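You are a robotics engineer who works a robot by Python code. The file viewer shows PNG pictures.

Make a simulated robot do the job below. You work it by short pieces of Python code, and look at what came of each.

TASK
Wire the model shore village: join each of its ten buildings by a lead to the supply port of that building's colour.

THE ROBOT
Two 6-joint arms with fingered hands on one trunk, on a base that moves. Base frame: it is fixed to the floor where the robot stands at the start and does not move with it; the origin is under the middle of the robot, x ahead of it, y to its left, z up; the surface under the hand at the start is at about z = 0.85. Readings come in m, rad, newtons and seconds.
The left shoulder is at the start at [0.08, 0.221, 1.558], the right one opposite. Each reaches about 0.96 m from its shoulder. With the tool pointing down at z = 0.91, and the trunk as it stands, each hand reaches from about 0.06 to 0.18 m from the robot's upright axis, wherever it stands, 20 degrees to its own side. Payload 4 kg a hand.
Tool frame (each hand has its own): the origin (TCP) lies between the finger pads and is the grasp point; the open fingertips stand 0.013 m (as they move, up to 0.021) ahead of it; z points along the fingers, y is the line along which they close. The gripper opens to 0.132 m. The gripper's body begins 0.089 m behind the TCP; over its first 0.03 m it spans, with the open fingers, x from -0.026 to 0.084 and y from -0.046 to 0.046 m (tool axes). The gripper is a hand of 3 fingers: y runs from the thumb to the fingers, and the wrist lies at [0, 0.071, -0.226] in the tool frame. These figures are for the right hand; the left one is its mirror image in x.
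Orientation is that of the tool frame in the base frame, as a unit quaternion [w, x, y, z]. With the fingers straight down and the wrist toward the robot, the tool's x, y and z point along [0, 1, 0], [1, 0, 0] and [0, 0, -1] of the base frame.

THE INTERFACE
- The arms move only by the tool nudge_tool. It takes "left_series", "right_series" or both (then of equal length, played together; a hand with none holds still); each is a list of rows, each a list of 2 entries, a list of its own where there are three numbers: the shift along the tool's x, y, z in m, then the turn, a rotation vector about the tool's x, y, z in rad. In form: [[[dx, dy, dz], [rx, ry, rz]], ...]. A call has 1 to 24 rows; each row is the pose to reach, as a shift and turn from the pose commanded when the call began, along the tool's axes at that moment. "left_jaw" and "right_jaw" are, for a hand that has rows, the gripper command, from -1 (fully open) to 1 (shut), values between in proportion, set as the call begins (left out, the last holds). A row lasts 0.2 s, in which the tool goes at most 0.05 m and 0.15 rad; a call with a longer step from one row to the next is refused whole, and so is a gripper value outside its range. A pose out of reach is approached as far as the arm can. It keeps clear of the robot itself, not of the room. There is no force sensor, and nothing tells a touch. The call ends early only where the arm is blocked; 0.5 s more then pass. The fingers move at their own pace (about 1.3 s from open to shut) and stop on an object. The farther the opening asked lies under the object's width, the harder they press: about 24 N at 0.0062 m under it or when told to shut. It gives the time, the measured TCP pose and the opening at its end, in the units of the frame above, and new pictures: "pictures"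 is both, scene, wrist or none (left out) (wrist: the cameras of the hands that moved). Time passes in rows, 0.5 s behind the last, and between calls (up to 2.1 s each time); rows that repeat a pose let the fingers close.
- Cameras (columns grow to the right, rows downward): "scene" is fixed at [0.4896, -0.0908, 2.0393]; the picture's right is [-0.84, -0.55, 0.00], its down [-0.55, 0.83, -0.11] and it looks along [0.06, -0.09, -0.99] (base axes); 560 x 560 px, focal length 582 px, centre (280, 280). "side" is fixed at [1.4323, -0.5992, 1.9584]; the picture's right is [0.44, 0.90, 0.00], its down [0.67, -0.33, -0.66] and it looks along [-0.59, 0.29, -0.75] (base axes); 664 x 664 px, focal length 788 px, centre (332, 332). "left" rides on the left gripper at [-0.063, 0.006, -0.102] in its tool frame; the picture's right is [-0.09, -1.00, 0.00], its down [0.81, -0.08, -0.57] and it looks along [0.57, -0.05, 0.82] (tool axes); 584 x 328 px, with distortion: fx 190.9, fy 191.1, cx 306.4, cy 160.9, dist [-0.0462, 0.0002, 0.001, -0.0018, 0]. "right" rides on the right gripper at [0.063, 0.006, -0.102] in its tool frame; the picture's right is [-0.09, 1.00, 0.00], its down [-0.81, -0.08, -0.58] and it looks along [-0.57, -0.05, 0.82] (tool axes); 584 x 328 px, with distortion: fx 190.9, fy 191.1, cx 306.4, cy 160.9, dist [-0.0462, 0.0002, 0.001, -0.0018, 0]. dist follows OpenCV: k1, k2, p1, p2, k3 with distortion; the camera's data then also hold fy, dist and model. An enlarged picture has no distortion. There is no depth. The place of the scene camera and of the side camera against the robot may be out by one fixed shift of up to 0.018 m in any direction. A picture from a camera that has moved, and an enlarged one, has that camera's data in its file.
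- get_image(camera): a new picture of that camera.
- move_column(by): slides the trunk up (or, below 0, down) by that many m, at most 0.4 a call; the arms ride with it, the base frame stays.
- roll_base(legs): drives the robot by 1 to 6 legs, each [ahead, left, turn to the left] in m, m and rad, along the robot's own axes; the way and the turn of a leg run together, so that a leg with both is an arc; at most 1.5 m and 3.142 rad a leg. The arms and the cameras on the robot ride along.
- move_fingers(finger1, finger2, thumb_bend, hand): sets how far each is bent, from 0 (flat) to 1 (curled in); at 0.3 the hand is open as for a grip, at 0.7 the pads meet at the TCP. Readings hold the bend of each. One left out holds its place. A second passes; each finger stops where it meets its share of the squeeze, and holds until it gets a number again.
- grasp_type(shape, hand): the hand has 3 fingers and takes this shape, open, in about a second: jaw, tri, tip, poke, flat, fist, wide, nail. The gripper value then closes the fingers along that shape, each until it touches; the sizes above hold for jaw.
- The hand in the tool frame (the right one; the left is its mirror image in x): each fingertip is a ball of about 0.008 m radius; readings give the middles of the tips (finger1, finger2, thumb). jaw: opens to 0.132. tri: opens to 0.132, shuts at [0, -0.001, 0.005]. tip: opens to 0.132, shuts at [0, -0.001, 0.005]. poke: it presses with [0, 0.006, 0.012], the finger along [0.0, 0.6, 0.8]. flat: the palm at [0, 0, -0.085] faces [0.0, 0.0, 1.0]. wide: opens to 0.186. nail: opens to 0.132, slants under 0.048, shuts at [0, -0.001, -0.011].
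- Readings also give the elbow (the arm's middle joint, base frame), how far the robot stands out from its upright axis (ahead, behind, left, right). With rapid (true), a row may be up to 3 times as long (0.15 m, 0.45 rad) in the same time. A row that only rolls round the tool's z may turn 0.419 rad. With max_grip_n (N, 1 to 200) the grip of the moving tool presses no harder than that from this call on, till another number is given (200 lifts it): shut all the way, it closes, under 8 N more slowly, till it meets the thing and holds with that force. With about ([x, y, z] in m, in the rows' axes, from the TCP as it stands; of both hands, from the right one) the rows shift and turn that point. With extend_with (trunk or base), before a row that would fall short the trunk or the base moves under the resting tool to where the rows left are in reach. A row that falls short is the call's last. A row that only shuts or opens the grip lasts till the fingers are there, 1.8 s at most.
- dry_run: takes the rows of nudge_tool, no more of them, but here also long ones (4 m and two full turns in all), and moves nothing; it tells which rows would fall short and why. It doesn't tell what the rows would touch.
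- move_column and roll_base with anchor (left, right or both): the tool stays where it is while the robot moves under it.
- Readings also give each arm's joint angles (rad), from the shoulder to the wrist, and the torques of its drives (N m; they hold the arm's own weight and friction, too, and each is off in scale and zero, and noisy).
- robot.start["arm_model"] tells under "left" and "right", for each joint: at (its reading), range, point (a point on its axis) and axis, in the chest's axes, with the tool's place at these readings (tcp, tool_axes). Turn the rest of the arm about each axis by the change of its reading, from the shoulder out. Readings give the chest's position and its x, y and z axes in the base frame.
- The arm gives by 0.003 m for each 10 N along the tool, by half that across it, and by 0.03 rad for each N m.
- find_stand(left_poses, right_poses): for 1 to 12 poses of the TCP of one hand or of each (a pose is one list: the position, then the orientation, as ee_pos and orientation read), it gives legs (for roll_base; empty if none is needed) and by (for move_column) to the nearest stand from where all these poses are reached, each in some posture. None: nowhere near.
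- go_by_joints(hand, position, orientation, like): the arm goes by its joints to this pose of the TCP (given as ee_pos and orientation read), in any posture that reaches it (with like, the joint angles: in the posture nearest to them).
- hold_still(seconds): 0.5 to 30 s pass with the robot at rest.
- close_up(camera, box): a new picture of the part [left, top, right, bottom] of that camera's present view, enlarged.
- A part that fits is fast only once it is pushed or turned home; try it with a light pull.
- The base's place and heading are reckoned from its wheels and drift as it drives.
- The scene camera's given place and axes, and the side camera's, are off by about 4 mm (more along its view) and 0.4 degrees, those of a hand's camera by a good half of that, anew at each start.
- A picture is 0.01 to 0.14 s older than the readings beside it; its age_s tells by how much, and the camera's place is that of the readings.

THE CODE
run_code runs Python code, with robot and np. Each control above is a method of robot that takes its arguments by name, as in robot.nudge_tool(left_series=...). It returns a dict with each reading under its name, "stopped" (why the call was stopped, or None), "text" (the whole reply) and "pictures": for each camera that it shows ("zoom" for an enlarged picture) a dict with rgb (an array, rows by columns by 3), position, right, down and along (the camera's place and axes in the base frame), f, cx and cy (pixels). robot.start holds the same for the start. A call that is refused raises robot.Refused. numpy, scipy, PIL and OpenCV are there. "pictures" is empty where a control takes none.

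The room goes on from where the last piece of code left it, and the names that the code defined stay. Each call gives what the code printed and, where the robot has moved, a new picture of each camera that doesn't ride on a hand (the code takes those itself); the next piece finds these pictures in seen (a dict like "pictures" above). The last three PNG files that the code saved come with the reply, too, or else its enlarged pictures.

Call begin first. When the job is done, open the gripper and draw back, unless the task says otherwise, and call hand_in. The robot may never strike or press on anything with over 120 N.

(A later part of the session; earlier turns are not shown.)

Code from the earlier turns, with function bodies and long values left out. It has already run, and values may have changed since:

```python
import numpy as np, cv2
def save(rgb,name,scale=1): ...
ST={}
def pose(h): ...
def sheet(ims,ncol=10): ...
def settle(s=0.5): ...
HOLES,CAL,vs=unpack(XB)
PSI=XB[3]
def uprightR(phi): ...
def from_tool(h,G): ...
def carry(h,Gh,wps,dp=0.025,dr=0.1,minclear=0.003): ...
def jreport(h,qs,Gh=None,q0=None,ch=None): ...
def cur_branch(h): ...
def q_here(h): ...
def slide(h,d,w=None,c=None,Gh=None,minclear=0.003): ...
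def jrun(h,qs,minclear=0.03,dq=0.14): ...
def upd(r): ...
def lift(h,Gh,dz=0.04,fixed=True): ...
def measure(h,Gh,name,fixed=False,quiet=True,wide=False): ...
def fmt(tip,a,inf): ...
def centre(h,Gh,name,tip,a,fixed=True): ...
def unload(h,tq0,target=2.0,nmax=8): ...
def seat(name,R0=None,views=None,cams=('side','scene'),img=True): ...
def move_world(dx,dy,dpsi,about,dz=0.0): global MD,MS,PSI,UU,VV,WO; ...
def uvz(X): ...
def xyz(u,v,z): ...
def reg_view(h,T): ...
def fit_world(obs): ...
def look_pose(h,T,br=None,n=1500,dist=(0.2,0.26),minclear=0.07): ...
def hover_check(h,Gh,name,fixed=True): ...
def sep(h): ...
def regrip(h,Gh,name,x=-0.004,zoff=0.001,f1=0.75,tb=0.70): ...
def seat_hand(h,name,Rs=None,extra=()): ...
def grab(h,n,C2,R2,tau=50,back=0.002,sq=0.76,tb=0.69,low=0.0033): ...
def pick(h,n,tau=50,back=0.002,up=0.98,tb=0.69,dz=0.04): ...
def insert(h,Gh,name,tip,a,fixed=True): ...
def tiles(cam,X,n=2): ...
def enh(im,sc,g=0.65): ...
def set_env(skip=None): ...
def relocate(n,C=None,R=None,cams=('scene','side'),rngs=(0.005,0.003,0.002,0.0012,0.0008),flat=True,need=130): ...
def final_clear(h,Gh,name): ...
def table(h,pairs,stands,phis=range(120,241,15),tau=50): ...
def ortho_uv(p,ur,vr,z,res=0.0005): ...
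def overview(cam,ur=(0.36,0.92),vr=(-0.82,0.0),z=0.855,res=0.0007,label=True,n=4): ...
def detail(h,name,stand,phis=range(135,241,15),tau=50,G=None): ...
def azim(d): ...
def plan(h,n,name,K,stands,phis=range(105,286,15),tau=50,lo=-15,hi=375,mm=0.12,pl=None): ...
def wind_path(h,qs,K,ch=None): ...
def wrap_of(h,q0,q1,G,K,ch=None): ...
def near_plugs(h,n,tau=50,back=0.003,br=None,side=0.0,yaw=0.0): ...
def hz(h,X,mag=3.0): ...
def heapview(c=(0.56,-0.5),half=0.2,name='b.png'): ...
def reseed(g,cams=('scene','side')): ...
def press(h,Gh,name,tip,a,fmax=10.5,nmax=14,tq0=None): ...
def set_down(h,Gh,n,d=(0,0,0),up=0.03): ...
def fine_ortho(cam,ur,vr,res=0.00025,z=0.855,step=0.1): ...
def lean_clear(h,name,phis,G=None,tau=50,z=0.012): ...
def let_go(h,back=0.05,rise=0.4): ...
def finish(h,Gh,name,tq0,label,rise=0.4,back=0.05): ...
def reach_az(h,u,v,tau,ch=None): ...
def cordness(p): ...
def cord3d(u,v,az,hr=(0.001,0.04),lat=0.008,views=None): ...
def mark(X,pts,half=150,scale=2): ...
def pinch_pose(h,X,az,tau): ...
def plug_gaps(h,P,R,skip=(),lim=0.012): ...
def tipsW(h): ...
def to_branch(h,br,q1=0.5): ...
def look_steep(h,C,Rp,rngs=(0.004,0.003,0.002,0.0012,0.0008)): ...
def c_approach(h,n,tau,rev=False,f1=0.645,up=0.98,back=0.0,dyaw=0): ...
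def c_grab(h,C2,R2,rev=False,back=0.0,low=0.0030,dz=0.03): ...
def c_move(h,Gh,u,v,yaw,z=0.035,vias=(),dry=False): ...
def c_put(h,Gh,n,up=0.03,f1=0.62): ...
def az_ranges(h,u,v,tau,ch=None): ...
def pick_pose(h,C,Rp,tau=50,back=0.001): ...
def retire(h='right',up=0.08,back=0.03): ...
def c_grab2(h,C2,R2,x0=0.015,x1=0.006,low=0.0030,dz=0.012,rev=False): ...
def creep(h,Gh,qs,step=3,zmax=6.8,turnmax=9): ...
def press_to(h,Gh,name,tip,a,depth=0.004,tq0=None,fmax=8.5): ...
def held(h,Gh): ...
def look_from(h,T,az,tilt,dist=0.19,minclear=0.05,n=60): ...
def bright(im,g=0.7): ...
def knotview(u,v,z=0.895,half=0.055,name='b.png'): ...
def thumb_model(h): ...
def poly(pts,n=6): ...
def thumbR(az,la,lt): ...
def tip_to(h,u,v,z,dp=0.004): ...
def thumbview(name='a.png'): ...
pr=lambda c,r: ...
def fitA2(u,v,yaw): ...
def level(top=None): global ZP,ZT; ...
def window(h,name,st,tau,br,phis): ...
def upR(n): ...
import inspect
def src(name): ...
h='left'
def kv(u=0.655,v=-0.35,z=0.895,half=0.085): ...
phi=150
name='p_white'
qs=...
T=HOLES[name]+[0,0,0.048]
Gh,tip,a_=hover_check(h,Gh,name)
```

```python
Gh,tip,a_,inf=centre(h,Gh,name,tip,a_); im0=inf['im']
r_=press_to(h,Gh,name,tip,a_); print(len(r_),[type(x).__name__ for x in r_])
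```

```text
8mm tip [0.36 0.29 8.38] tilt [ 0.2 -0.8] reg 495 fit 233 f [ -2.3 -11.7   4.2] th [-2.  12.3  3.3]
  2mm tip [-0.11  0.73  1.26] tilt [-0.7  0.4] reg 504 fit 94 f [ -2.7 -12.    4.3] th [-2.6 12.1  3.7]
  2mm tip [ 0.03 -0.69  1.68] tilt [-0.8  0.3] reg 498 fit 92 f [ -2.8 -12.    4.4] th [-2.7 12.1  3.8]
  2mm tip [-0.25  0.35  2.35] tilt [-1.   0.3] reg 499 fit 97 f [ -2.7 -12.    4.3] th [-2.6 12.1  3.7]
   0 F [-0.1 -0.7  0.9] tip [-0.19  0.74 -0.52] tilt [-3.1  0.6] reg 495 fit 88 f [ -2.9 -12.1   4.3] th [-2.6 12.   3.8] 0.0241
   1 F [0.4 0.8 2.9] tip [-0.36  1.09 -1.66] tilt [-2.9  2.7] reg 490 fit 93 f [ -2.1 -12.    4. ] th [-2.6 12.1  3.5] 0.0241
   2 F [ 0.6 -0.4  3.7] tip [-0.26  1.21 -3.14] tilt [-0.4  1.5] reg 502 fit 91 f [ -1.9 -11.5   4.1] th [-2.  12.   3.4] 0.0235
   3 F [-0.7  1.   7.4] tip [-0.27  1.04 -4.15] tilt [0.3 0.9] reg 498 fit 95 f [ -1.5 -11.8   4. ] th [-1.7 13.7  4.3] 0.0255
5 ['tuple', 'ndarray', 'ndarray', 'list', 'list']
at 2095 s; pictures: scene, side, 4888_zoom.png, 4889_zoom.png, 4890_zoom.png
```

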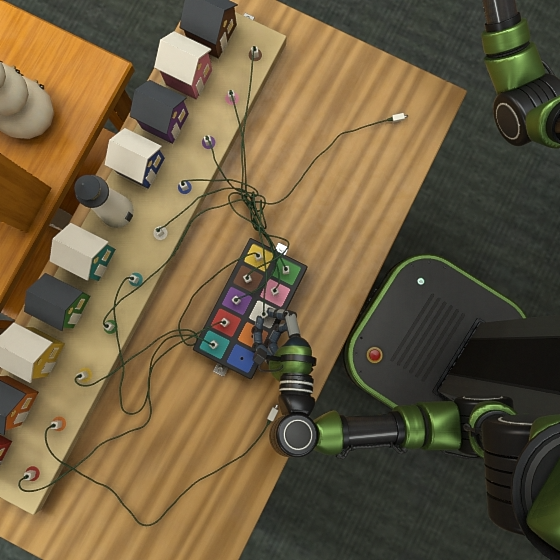

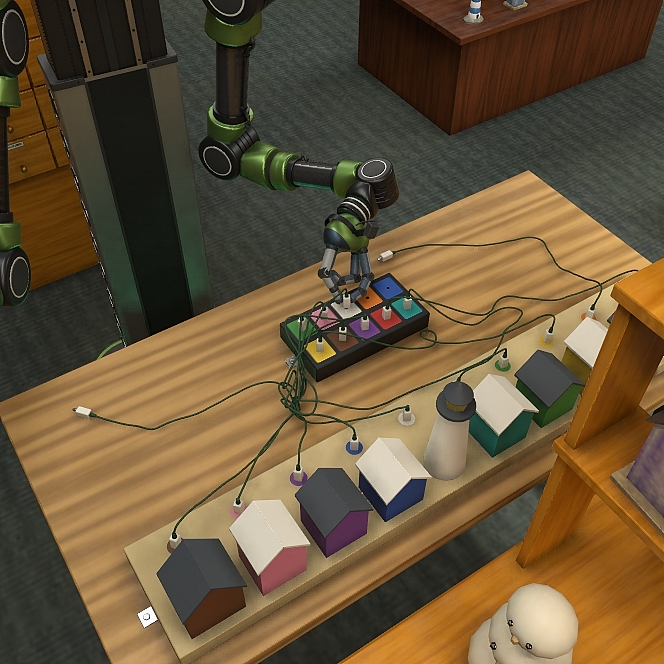

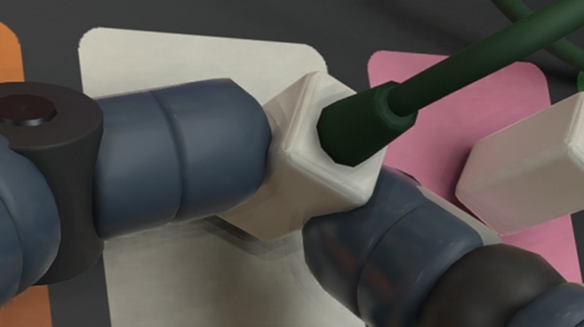

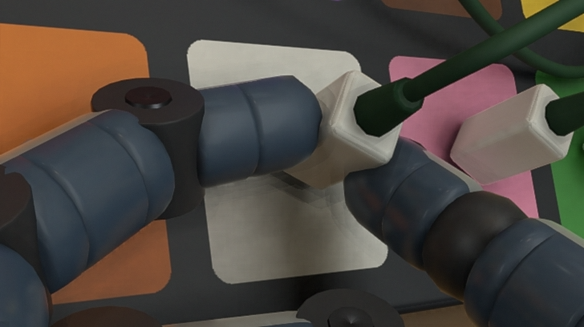

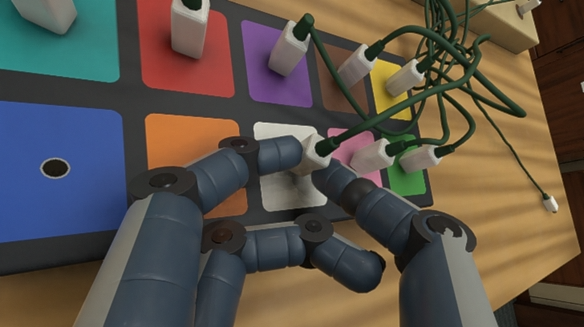

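```python
Gh,tip,a_,tq0,ims=r_
unload(h,tq0); Gh,tip,a_,inf=measure(h,Gh,name,wide=True); print(fmt(tip,a_,inf))
if tip[2]<-0.0033:
    Gh,tip,a_,inf=regrip(h,Gh,name,x=-0.006); im1=inf['im']
    print(final_clear(h,Gh,name))
    Gh,tip,a_,tq0,ims,res=press(h,Gh,name,tip,a_,tq0=tq0)
    save(sheet([im1,ims[-1]],2),'a.png')
    s_=seat(name,from_tool(h,Gh)[1])
```

```text
unloaded [0.4 0.3 1.3]
tip [-0.34  1.05 -4.17] tilt [-1.5  1.6] reg 494 fit 98 f [ -2.  -11.7   4. ] th [-2.3 13.8  4.4]
  regrip shift [ 3.2 -2.6  6. ]
  again [-0.8  1.6  0. ] {0: (111, 133)} tilt [-2.4  1. ]
  closed [-0.0121  0.0124  0.0036  0.     -0.0081  0.0043] [0.67, 1.0, 0.7] 0.0238
   tip [-0.17  0.04 -5.34] tilt [-2.6 -3.6] reg 471 fit 84 f [ -8.5 -10.9   1.8] th [-6.8 12.9  0.4]
final clearance {'box': (0.0059, 11), 'p_pink': (0.0151, 1)} marg 0.32
0.0151
   0 F [2.6 0.8 0.6] tip [-0.13  0.59 -5.14] tilt [-0.9  7.8] reg 483 fit 89 f [ -6.5 -12.2   1.6] th [-8.5 13.9 -0.1] 0.0262
   1 F [ 0.1 -1.2  7.9] tip [ 0.09 -0.02 -6.75] tilt [ 0.4 -0.4] reg 483 fit 78 f [ -7.8 -12.8   1.3] th [-7.4 12.3  0.8] 0.0251
   2 F [-2.  -0.   8.7] tip [ 0.02 -0.25 -9.37] tilt [-0.6 -0.7] reg 493 fit 82 f [ -7.8 -12.7   1.4] th [-7.2 12.4  0.4] 0.0251
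   3 F [ 1.3 -2.   7.6] tip [  0.03  -0.32 -10.63] tilt [-0.7 -0.2] reg 491 fit 86 f [ -7.7 -12.6   1.3] th [-7.2 12.5  0.4] 0.0251
   4 F [ 1.3 -1.4  9.4] tip [  0.07  -0.27 -10.98] tilt [-0.6  0.3] reg 489 fit 89 f [ -7.4 -12.6   1.4] th [-7.1 12.4  0.4] 0.0251
   5 F [ 2.4 -2.6 12.4] tip [  0.06  -0.25 -10.92] tilt [-0.4  0.3] reg 488 fit 88 f [ -7.1 -12.8   1.4] th [-6.8 12.3  0.6] 0.0251
   -> home
p_white centre height 12.26 lowest edge 0.22 tilt 0.3 xy [-0.2  0.5] {0: (124, 159), 1: (80, 108)}
at 2110 s; pictures: scene, side, a.png
```

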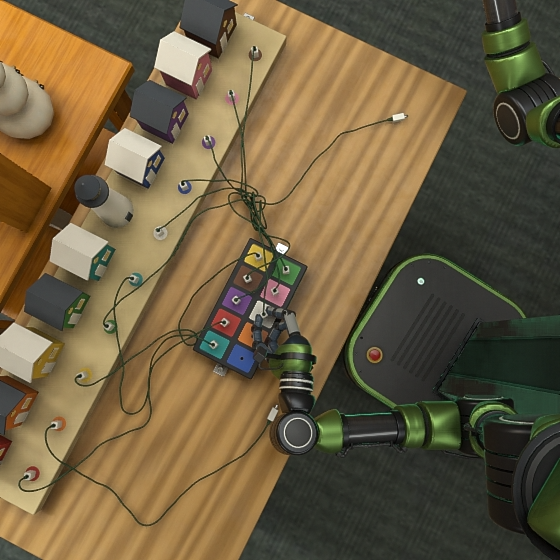

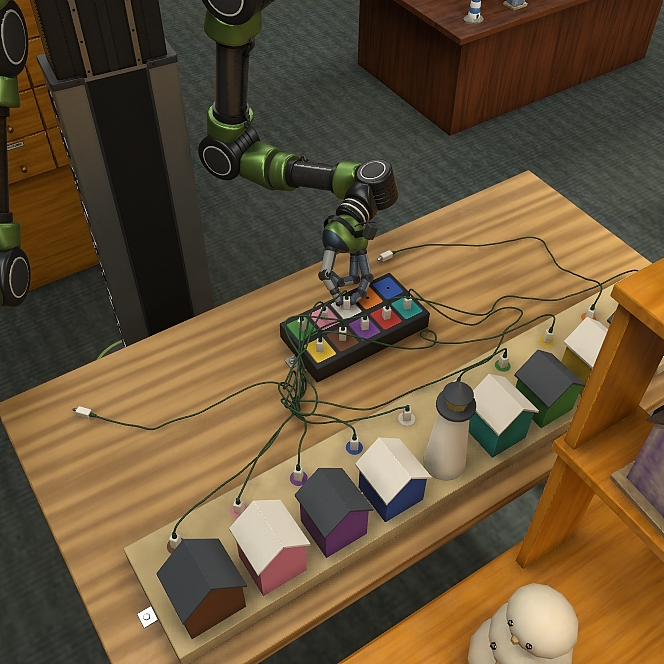

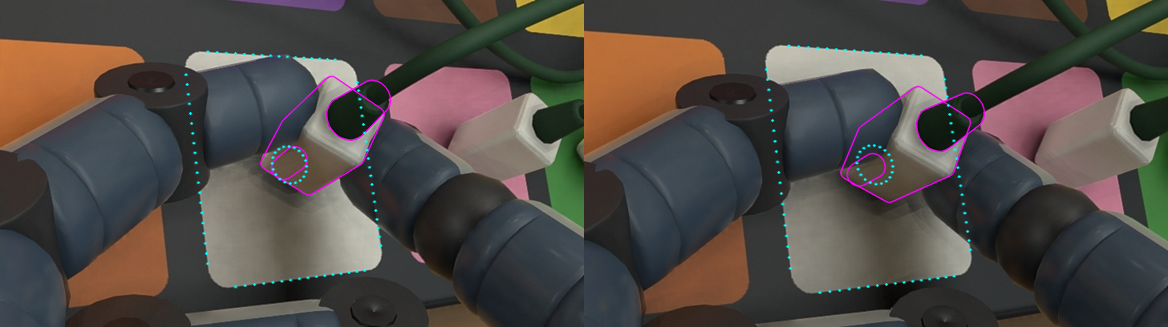

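```python
o=finish(h,Gh,name,tq0,'A1',rise=0.5)
slide(h,[0,0,0.06]); settle()
for n in ['p_white','p_pink','p_green','p_purple','p_brown','p_yellow']: seat(n,upR(n),img=False)
heapview((0.59,-0.27),0.2,'b.png')
reseed({'J2':(0.434,-0.006,-82)})
```

```text
unloaded [-0.2 -2.3 -1.7]
  pull [-2.3 -1.  -1.2] tip [ -0.25   0.02 -10.39] tilt [-2.1 -0.1] reg 485 fit 82 f [ -7.  -12.6   1.4] th [-6.5 11.7  0.8]
  reg [-0.1  0.3  0.2] {'p_red': 69, 'p_purple': 86, 'p_brown': 69, 'p_yellow': 95, 'p_orange': 71, 'p_white': 114, 'p_pink': 112, 'p_green': 71, 'p_teal': 53, 'p_blue': 67}
p_white centre height 13.31 lowest edge 1.17 tilt 1.2 xy [-0.2  0.8] {0: (138, 160)}
p_white centre height 12.68 lowest edge 0.46 tilt 1.6 xy [ 0.5 -0.1] {0: (101, 131), 1: (59, 95)}
p_pink centre height 12.8 lowest edge 0.29 tilt 4.4 xy [ 0.8 -0.8] {0: (86, 127), 1: (92, 115)}
p_green centre height 12.5 lowest edge 0.26 tilt 2.1 xy [ 0.5 -0.4] {0: (80, 136), 1: (70, 125)}
p_purple centre height 12.31 lowest edge 0.2 tilt 0.8 xy [-0. -0.] {0: (123, 158), 1: (76, 121)}
p_brown centre height 12.43 lowest edge 0.39 tilt 0.3 xy [-0.1  0.2] {0: (103, 145), 1: (72, 118)}
p_yellow centre height 12.56 lowest edge 0.3 tilt 2.1 xy [0.5 0.1] {0: (89, 156), 1: (86, 128)}
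J2 uvz [ 0.4345 -0.0064  0.857 ] yaw(uv) -90.3 pitch,roll [0.1 2.7] {0: (154, 199), 1: (175, 192)}
at 2121 s; pictures: scene, side, b.png
```

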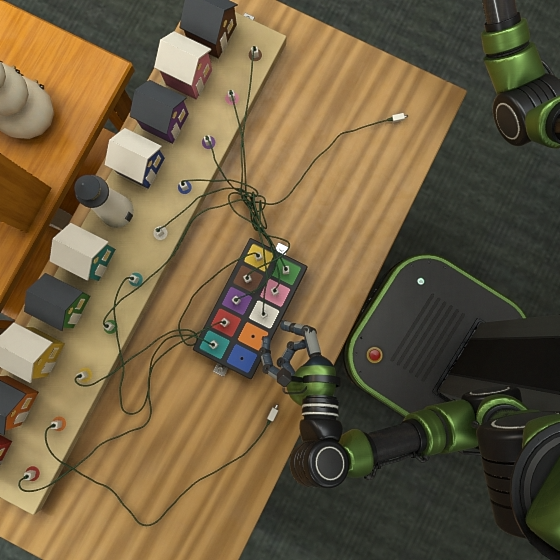

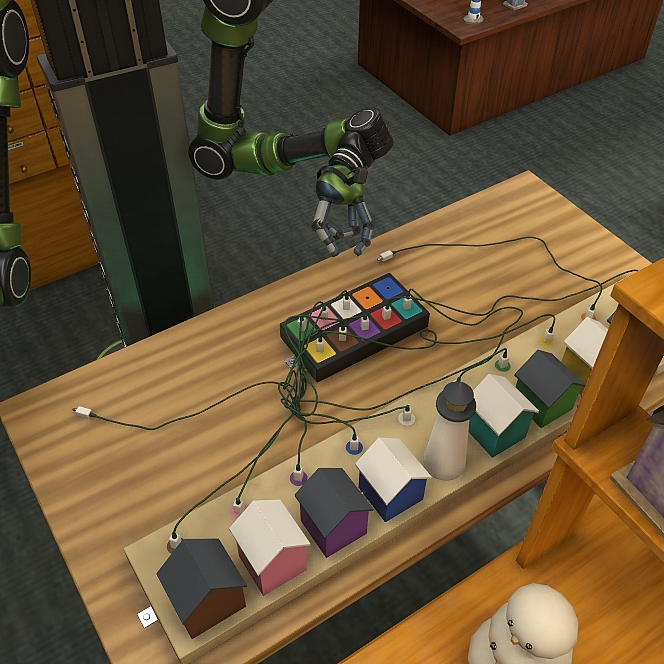

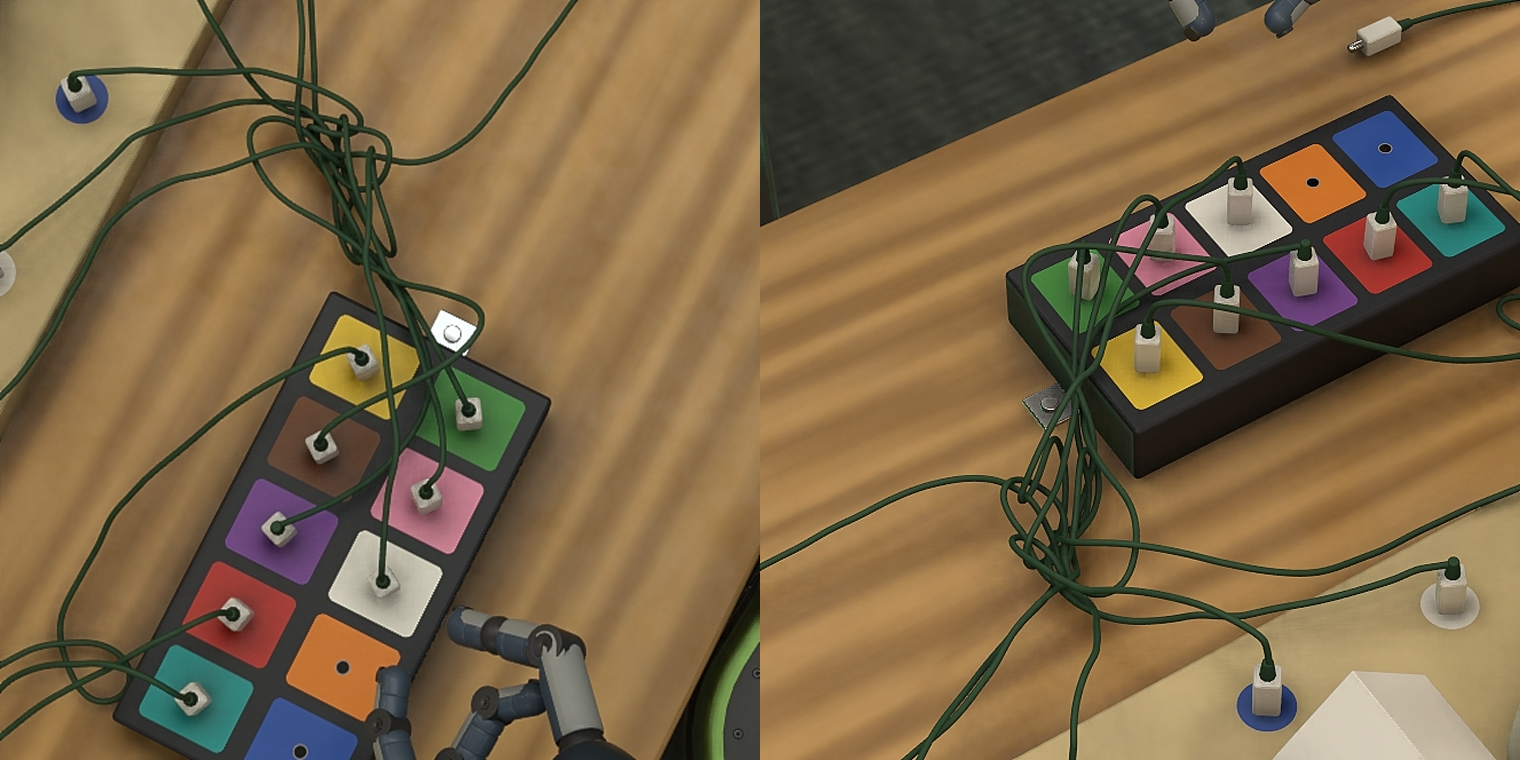

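```python
reseed({'C2':(0.475,-0.675,-135)})
KJ=xyz(0.50,0.12,0.86); KC=xyz(0.632,-0.365,0.905)
stands=[(x,y,dz) for x in (0.091,0.0) for y in (-0.344,-0.25,-0.17,-0.08,0.02,0.12) for dz in (-0.21,)]
for hh in ('left','right'):
    plan(hh,'J2','p_orange',KJ,stands,phis=range(110,171,10),tau=46,lo=-400,hi=400)
stands=[(x,y,dz) for x in (0.091,) for y in (-0.5,-0.42,-0.344,-0.25,-0.17,-0.08,0.02) for dz in (-0.28,-0.21)]
for hh in ('left','right'):
    plan(hh,'C2','p_blue',KC,stands,phis=range(110,171,10),tau=46,lo=-400,hi=400)
s=src('wind_path'); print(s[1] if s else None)
```

```text
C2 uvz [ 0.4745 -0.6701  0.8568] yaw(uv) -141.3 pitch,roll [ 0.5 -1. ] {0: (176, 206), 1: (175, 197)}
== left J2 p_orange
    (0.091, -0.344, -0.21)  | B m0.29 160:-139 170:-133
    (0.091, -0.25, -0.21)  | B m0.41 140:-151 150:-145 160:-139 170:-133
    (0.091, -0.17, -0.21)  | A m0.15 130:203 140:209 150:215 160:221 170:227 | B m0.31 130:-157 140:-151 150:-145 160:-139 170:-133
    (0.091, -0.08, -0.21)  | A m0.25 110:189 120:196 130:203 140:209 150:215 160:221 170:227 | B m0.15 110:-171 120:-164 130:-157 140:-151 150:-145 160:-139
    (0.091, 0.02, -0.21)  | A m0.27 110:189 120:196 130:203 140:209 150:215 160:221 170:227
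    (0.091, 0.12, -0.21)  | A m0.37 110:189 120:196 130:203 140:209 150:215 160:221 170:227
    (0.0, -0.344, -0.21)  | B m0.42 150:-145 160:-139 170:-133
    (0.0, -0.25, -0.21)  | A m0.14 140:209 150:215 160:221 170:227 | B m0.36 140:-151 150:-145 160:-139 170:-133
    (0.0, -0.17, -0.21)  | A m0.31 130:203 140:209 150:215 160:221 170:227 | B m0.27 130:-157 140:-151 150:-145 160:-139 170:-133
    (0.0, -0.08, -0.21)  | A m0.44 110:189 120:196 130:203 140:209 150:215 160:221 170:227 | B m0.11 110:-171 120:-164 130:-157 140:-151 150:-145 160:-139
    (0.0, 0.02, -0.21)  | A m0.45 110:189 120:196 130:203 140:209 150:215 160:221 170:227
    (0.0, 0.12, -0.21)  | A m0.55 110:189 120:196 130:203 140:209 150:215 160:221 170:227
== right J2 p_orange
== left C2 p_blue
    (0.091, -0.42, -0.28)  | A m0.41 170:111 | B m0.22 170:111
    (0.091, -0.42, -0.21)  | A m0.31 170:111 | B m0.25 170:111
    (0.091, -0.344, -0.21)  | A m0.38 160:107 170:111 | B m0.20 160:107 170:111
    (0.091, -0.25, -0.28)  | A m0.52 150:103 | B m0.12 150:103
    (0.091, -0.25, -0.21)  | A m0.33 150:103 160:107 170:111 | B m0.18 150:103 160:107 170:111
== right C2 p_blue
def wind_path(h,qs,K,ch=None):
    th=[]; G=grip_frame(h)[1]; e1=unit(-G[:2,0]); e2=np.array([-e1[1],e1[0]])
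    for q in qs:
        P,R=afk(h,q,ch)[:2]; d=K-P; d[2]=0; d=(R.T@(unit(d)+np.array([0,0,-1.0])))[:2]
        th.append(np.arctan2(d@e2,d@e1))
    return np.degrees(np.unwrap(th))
at 2121 s; pictures: 4988_zoom.png, 4989_zoom.png, 4990_zoom.png
```

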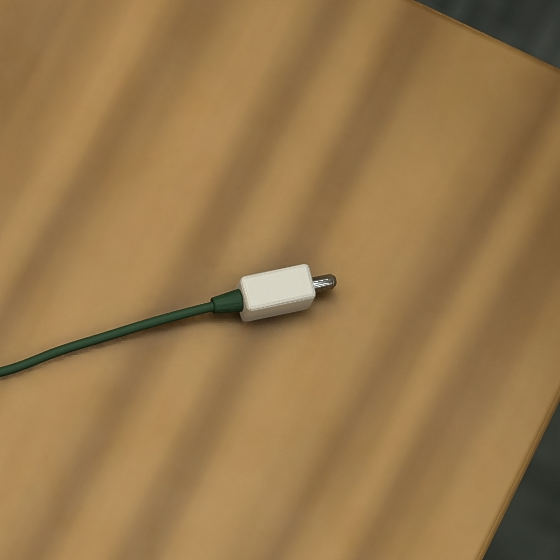

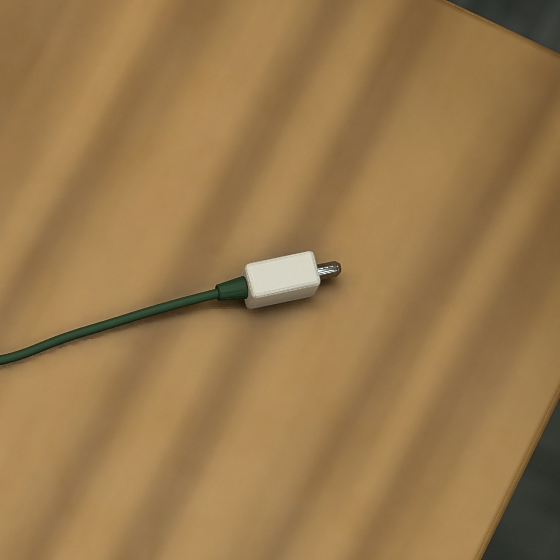

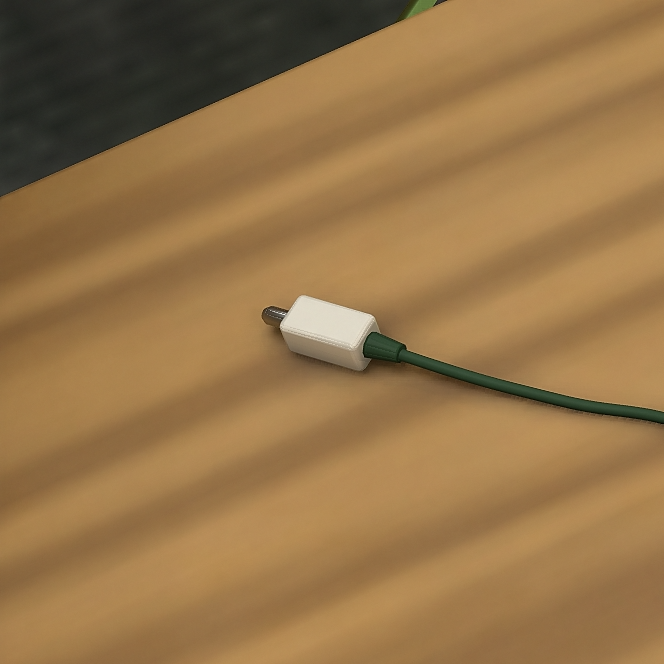

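```python
stands=[(x,y,dz) for x in (0.091,0.05) for y in (-0.26,-0.23,-0.20) for dz in (-0.21,-0.25)]
plan('left','J2','p_orange',KJ,stands,phis=range(130,161,5),tau=46,lo=-175,hi=175)
plan('left','C2','p_blue',KC,stands,phis=range(130,166,5),tau=46,lo=-175,hi=175)
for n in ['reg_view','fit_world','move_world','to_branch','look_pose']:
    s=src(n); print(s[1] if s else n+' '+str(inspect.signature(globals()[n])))
print(ST['robot x, y, heading'],ST['stands out'],ST['chest position'])
```

```text
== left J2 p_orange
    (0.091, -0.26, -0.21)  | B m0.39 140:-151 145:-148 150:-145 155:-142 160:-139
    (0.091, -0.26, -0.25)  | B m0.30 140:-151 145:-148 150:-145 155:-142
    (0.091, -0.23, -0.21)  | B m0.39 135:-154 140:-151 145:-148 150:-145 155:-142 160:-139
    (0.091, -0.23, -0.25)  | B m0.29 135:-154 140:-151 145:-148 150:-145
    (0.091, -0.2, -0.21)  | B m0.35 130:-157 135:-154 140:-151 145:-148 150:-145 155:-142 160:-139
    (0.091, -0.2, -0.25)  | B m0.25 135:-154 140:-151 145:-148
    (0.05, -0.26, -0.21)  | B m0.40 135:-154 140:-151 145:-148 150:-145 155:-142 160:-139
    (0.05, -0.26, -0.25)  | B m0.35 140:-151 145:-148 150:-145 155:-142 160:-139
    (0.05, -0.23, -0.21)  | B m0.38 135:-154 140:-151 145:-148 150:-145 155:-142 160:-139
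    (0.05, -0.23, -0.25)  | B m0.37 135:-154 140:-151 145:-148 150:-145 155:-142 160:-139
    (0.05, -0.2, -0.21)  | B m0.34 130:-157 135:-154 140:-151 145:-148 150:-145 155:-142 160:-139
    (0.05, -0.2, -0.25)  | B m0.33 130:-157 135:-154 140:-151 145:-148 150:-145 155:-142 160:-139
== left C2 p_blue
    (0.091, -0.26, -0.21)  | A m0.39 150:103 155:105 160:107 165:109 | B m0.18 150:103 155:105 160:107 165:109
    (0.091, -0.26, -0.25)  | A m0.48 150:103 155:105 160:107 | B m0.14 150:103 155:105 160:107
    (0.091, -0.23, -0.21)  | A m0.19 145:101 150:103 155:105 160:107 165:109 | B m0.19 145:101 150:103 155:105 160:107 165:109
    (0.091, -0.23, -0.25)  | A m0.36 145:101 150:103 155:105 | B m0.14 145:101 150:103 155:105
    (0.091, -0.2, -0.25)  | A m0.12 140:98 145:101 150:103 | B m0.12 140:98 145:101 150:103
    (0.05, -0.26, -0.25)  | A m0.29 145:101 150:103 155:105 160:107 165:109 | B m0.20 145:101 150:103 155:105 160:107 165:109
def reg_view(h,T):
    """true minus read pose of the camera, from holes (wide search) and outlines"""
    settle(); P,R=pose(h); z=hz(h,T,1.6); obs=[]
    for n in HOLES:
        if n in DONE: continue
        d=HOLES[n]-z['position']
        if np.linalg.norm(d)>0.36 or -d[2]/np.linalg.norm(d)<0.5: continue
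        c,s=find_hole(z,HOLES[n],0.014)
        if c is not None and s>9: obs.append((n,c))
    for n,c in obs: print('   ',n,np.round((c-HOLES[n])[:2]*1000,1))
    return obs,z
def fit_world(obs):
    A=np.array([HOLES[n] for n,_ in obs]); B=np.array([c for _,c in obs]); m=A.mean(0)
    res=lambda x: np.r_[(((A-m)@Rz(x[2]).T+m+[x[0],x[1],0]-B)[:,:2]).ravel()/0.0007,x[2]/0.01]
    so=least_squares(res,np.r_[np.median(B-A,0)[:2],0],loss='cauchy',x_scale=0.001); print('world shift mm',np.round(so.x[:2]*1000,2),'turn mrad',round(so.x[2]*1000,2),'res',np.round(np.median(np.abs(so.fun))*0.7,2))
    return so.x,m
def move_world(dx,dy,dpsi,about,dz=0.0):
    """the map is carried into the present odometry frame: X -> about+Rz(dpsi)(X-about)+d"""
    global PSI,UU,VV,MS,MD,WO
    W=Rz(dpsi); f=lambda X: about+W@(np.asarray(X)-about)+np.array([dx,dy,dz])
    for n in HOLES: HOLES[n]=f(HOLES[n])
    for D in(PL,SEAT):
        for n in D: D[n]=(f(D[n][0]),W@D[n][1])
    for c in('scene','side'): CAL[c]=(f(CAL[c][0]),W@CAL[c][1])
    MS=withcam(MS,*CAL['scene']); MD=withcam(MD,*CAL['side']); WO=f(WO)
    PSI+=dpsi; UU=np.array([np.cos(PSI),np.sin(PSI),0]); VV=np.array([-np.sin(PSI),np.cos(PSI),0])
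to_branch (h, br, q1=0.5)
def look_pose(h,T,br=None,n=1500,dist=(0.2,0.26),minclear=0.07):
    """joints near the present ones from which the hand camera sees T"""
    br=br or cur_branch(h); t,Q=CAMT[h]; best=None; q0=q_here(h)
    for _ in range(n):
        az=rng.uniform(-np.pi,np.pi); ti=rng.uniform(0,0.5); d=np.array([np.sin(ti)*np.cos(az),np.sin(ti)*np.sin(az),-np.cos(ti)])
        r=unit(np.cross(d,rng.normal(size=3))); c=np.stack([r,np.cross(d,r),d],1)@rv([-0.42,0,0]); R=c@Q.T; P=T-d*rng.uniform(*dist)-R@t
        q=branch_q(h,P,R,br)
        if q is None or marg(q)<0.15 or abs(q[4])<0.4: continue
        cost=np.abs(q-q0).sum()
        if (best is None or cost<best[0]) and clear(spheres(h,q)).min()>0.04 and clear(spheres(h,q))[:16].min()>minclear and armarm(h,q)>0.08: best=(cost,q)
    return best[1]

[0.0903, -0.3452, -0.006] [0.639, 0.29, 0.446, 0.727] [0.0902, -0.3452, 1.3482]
at 2121 s; pictures: none, as the robot has not moved
```

```python
slide(h,[0,0,0.06]); settle()
Tb=HOLES['p_orange']
o0,z=reg_view(h,Tb)
print(np.round(uvz(pose(h)[0]),3))
r=robot.roll_base(legs=[[-0.01,0.105,0]]); upd(r); print(r['stopped'],ST['robot x, y, heading'])
q=look_pose(h,Tb); print(np.round(q,2),np.round(q_here(h),2)); print(jreport(h,[q]))
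```

```text
p_orange [-0.4  0.2]
[ 0.491 -0.151  1.049]
None [0.0786, -0.2394, -0.005]
[ 0.32 -0.12  2.4   1.04 -1.74  2.16] [ 0.75 -0.31  2.49  1.45 -1.86  1.05]
{'clear': (0.075, 'box', np.int64(5)), 'plug': (9.0,), 'armarm': 0.347, 'track': [[0.49, -0.048, 1.05], [0.493, -0.053, 1.034], [0.496, -0.06, 1.016], [0.497, -0.07, 1.002], [0.497, -0.078, 0.993], [0.496, -0.092, 0.986], [0.495, -0.109, 0.982]]}
at 2125 s; pictures: scene, side, 4994_zoom.png
```

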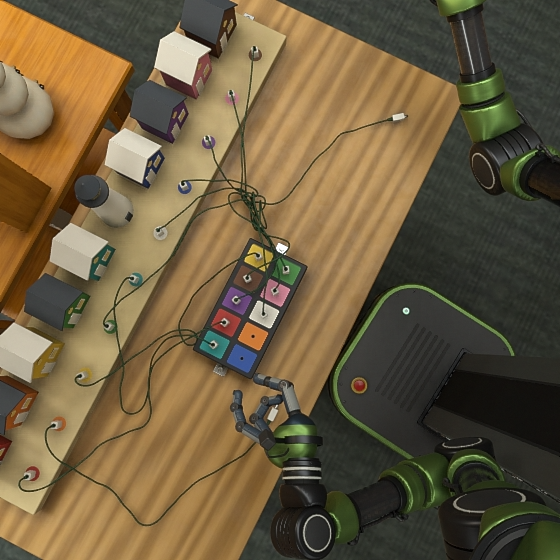

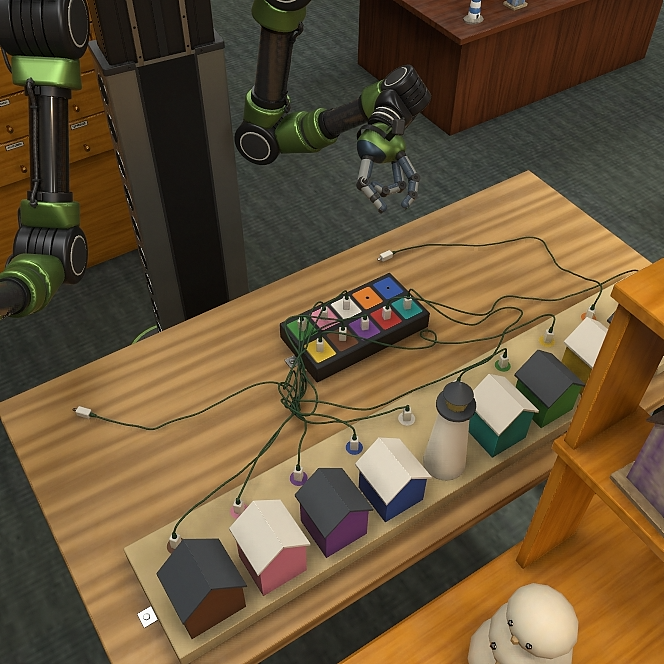

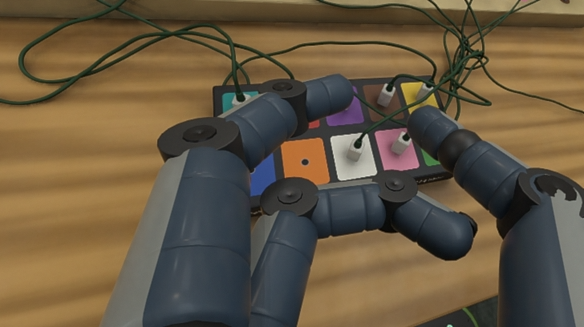

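```python
jrun(h,[q]); o1,z=reg_view(h,Tb); save(z['rgb'],'a.png')
```

```text
p_blue [-0.1  1.7]
    p_orange [-0.1  1.8]
at 2128 s; pictures: scene, side, a.png
```

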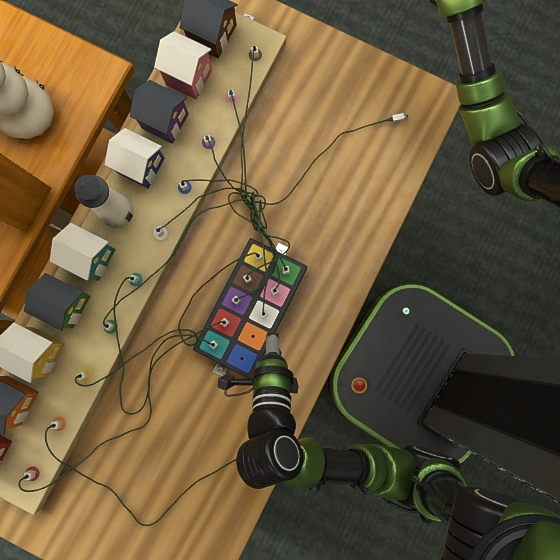

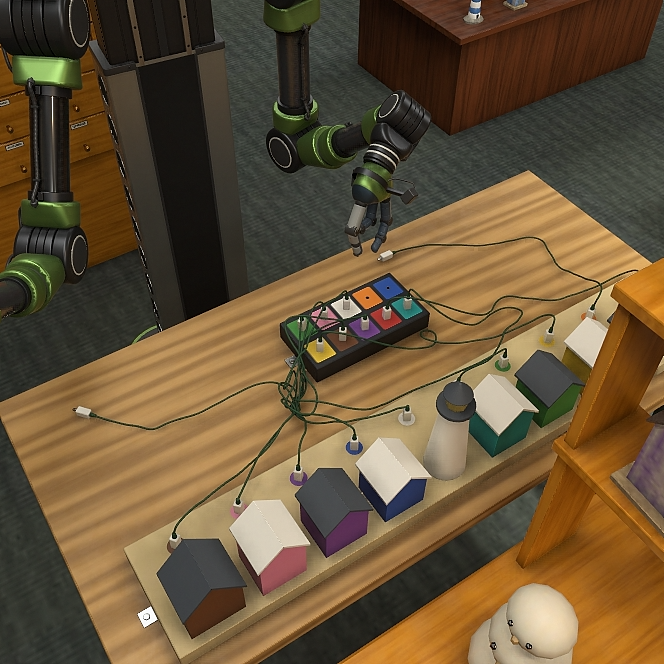

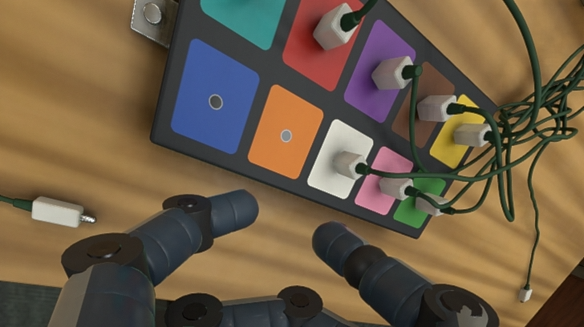

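```python
move_world(0.0,0.0016,0.0,HOLES['p_orange'].copy()); set_env()
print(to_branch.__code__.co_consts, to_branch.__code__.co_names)
print(near_plugs(h,'J2',46,br='B'))
```

```text
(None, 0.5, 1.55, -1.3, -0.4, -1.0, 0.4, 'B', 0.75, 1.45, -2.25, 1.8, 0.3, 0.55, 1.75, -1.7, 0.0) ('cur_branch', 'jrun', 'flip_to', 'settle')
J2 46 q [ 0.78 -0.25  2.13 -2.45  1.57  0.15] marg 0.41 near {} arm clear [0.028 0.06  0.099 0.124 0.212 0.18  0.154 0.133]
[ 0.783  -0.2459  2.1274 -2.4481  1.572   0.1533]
at 2128 s; pictures: none, as the robot has not moved
```

```python
slide(h,[0,0,0.07]); settle()
to_branch('left','B',q1=0.9)
print(cur_branch(h),np.round(q_here(h),2),np.round(uvz(pose(h)[0]),3))
```

```text
Traceback (most recent call last):
  File "code318", line 1, in <module>
    slide(h,[0,0,0.07]); settle()
    ~~~~~^^^^^^^^^^^^^^
RuntimeError: {'n': 3, 'margin': -0.024, 'clear': (0.0926, 'p_white', 0), 'plug': 9.0, 'armarm': 0.362, 'minq5': 1.74}
at 2128 s; pictures: none, as the robot has not moved
```

```python
slide(h,[0.02,0,0.03]); slide(h,[0.06,0.02,0.05]); settle()
to_branch('left','B',q1=0.9)
print(cur_branch(h),np.round(q_here(h),2),np.round(uvz(pose(h)[0]),3))
```

```text
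flip None [ 0.908  0.497  1.567 -1.354  0.407 -0.944] [0.9, 0.5, 1.55, -1.3, 0.4, -1.0]
B [ 0.9   0.75  1.45 -2.24  1.8   0.3 ] [0.645 0.222 1.113]
at 2150 s; pictures: scene, side
```

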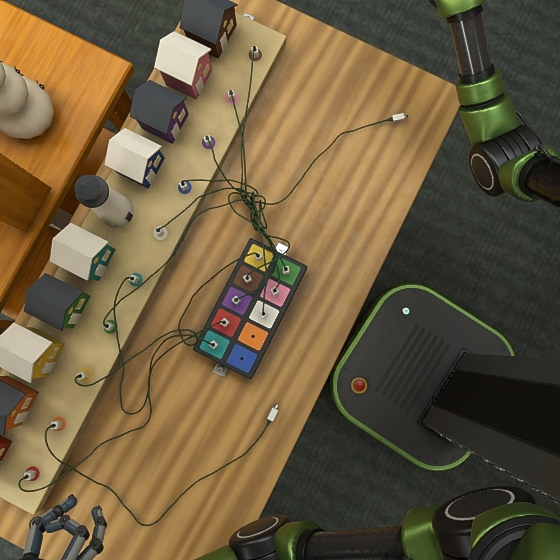

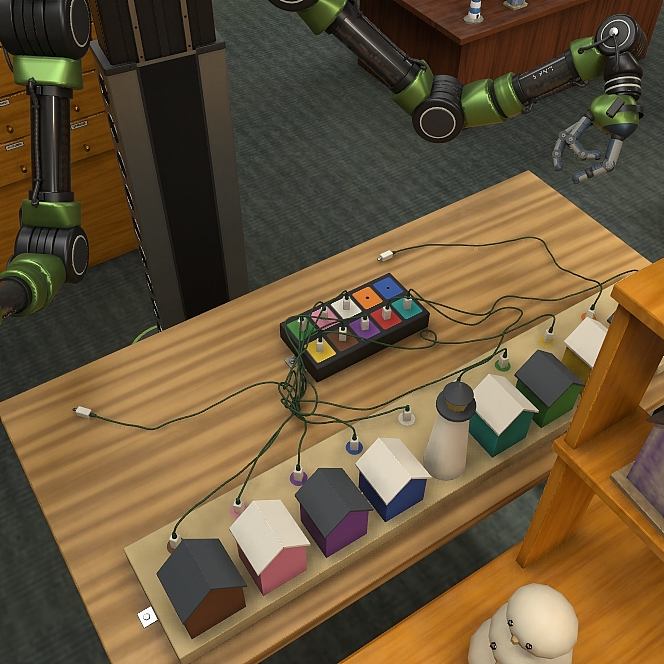

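```python
reseed({'J2':(0.4345,-0.0064,-90)})
slide(h,xyz(0.56,0.12,1.0)-pose(h)[0]); settle()
Gh=pick(h,'J2',tau=46,back=0.004,up=0.97,dz=0.05)
```

```text
J2 uvz [ 0.4345 -0.0064  0.8569] yaw(uv) -90.3 pitch,roll [0.1 2.2] {0: (156, 199), 1: (176, 193)}
Traceback (most recent call last):
  File "code320", line 3, in <module>
    Gh=pick(h,'J2',tau=46,back=0.004,up=0.97,dz=0.05)
RuntimeError: {'n': 11, 'margin': 0.019, 'clear': (0.0353, 'table', 0), 'plug': 9.0, 'armarm': 0.352, 'minq5': 1.65}
at 2155 s; pictures: scene, side, 5012_zoom.png, 5013_zoom.png, 5014_zoom.png
```

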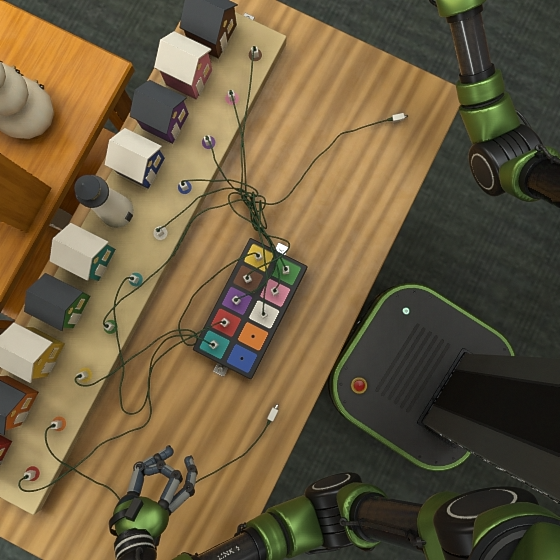

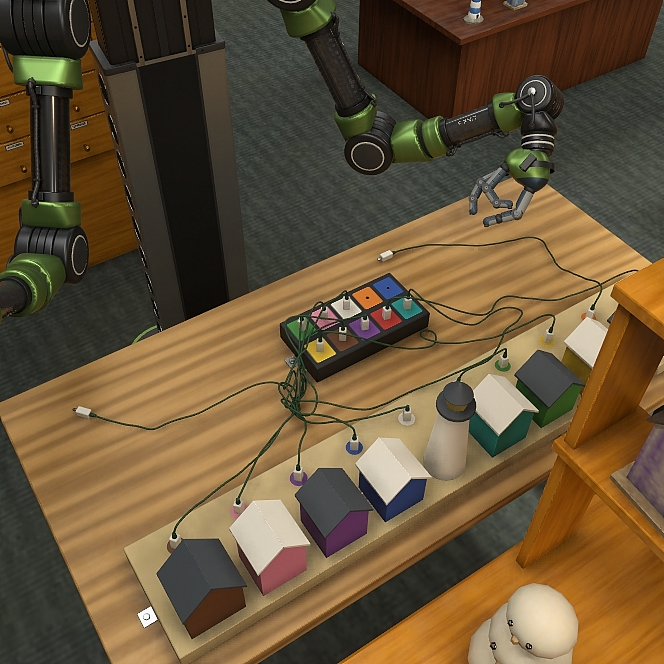

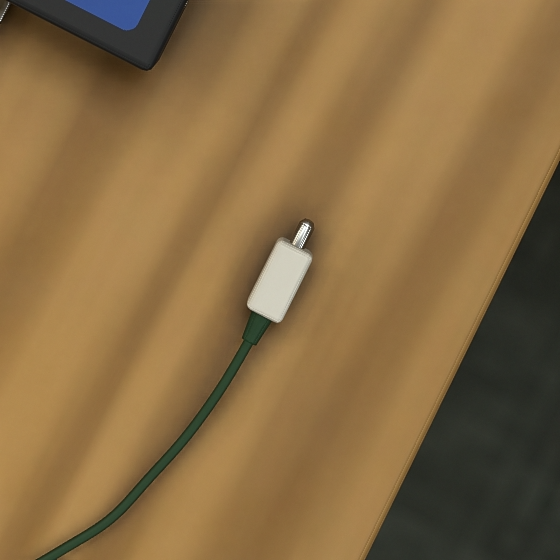

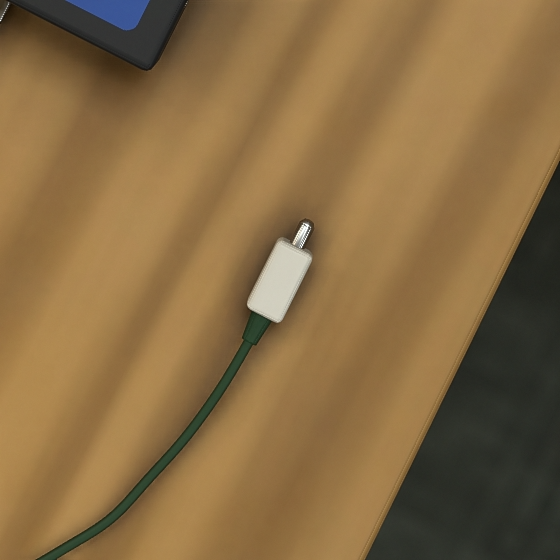

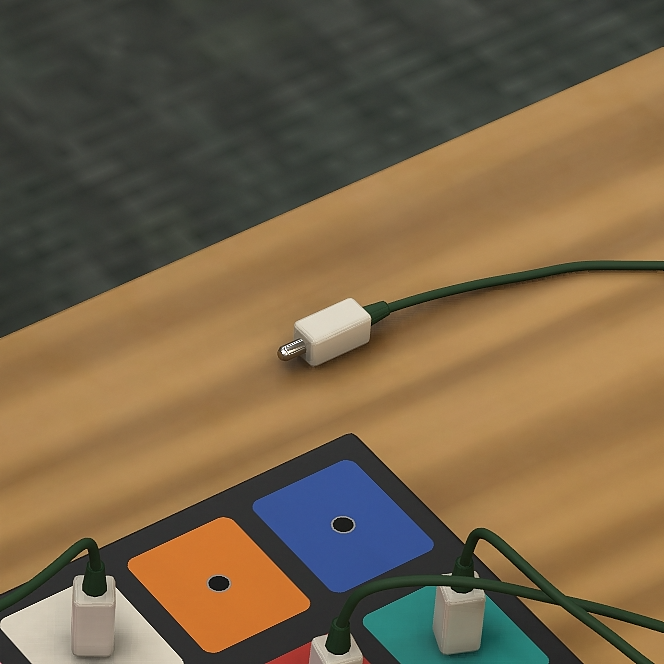

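```python
print(np.round(q_here(h),2))
slide(h,[0,0,-0.065]); settle(); print(np.round(q_here(h),2),np.round(uvz(pose(h)[0]),3))
Gh=pick(h,'J2',tau=46,back=0.004,up=0.92,dz=0.04)
```

```text
[ 0.87  0.32  1.8  -2.25  1.78  0.3 ]
[ 0.87  0.36  1.47 -2.25  1.79  0.3 ] [0.563 0.12  0.933]
approach: fit-map [1.6 1.2 1.5] [-1.2  2.8 -0.7] {0: (135, 152)} thumb [-3.5 17.  16.4]
  last step [-1.9 -1.  -2.8] {0: (126, 141)}
  left over [-0.4 -0.6 -0.6] {0: (125, 142)}
  closed [-0.0116  0.0099  0.0018 -0.0002 -0.0118  0.0035] [0.7, 1.0, 0.67] 0.0246
inhand [-6.5  0.4  8.8] turn vs last [ 0.7 -0.2 -5.1] tips [ -3.8 -11.4   4.7] [-5.3 13.1  4. ] {0: (89, 104)} O [0. 0. 0.] axis [-0.033 -0.999  0.017]
  lifted [-0.0116  0.0099  0.0018 -0.0002 -0.0118  0.0035] 0.0246
inhand [-6.8 -0.1  9. ] turn vs last [-2.2  0.5  2.4] tips [ -4.  -11.7   4.7] [-4.5 12.9  4.9] {0: (89, 107), 1: (81, 95), 2: (112, 128)} O [ 0.8 -1.6 -0.7] axis [ 0.009 -1.     0.007]
at 2172 s; pictures: scene, side, a.png
```

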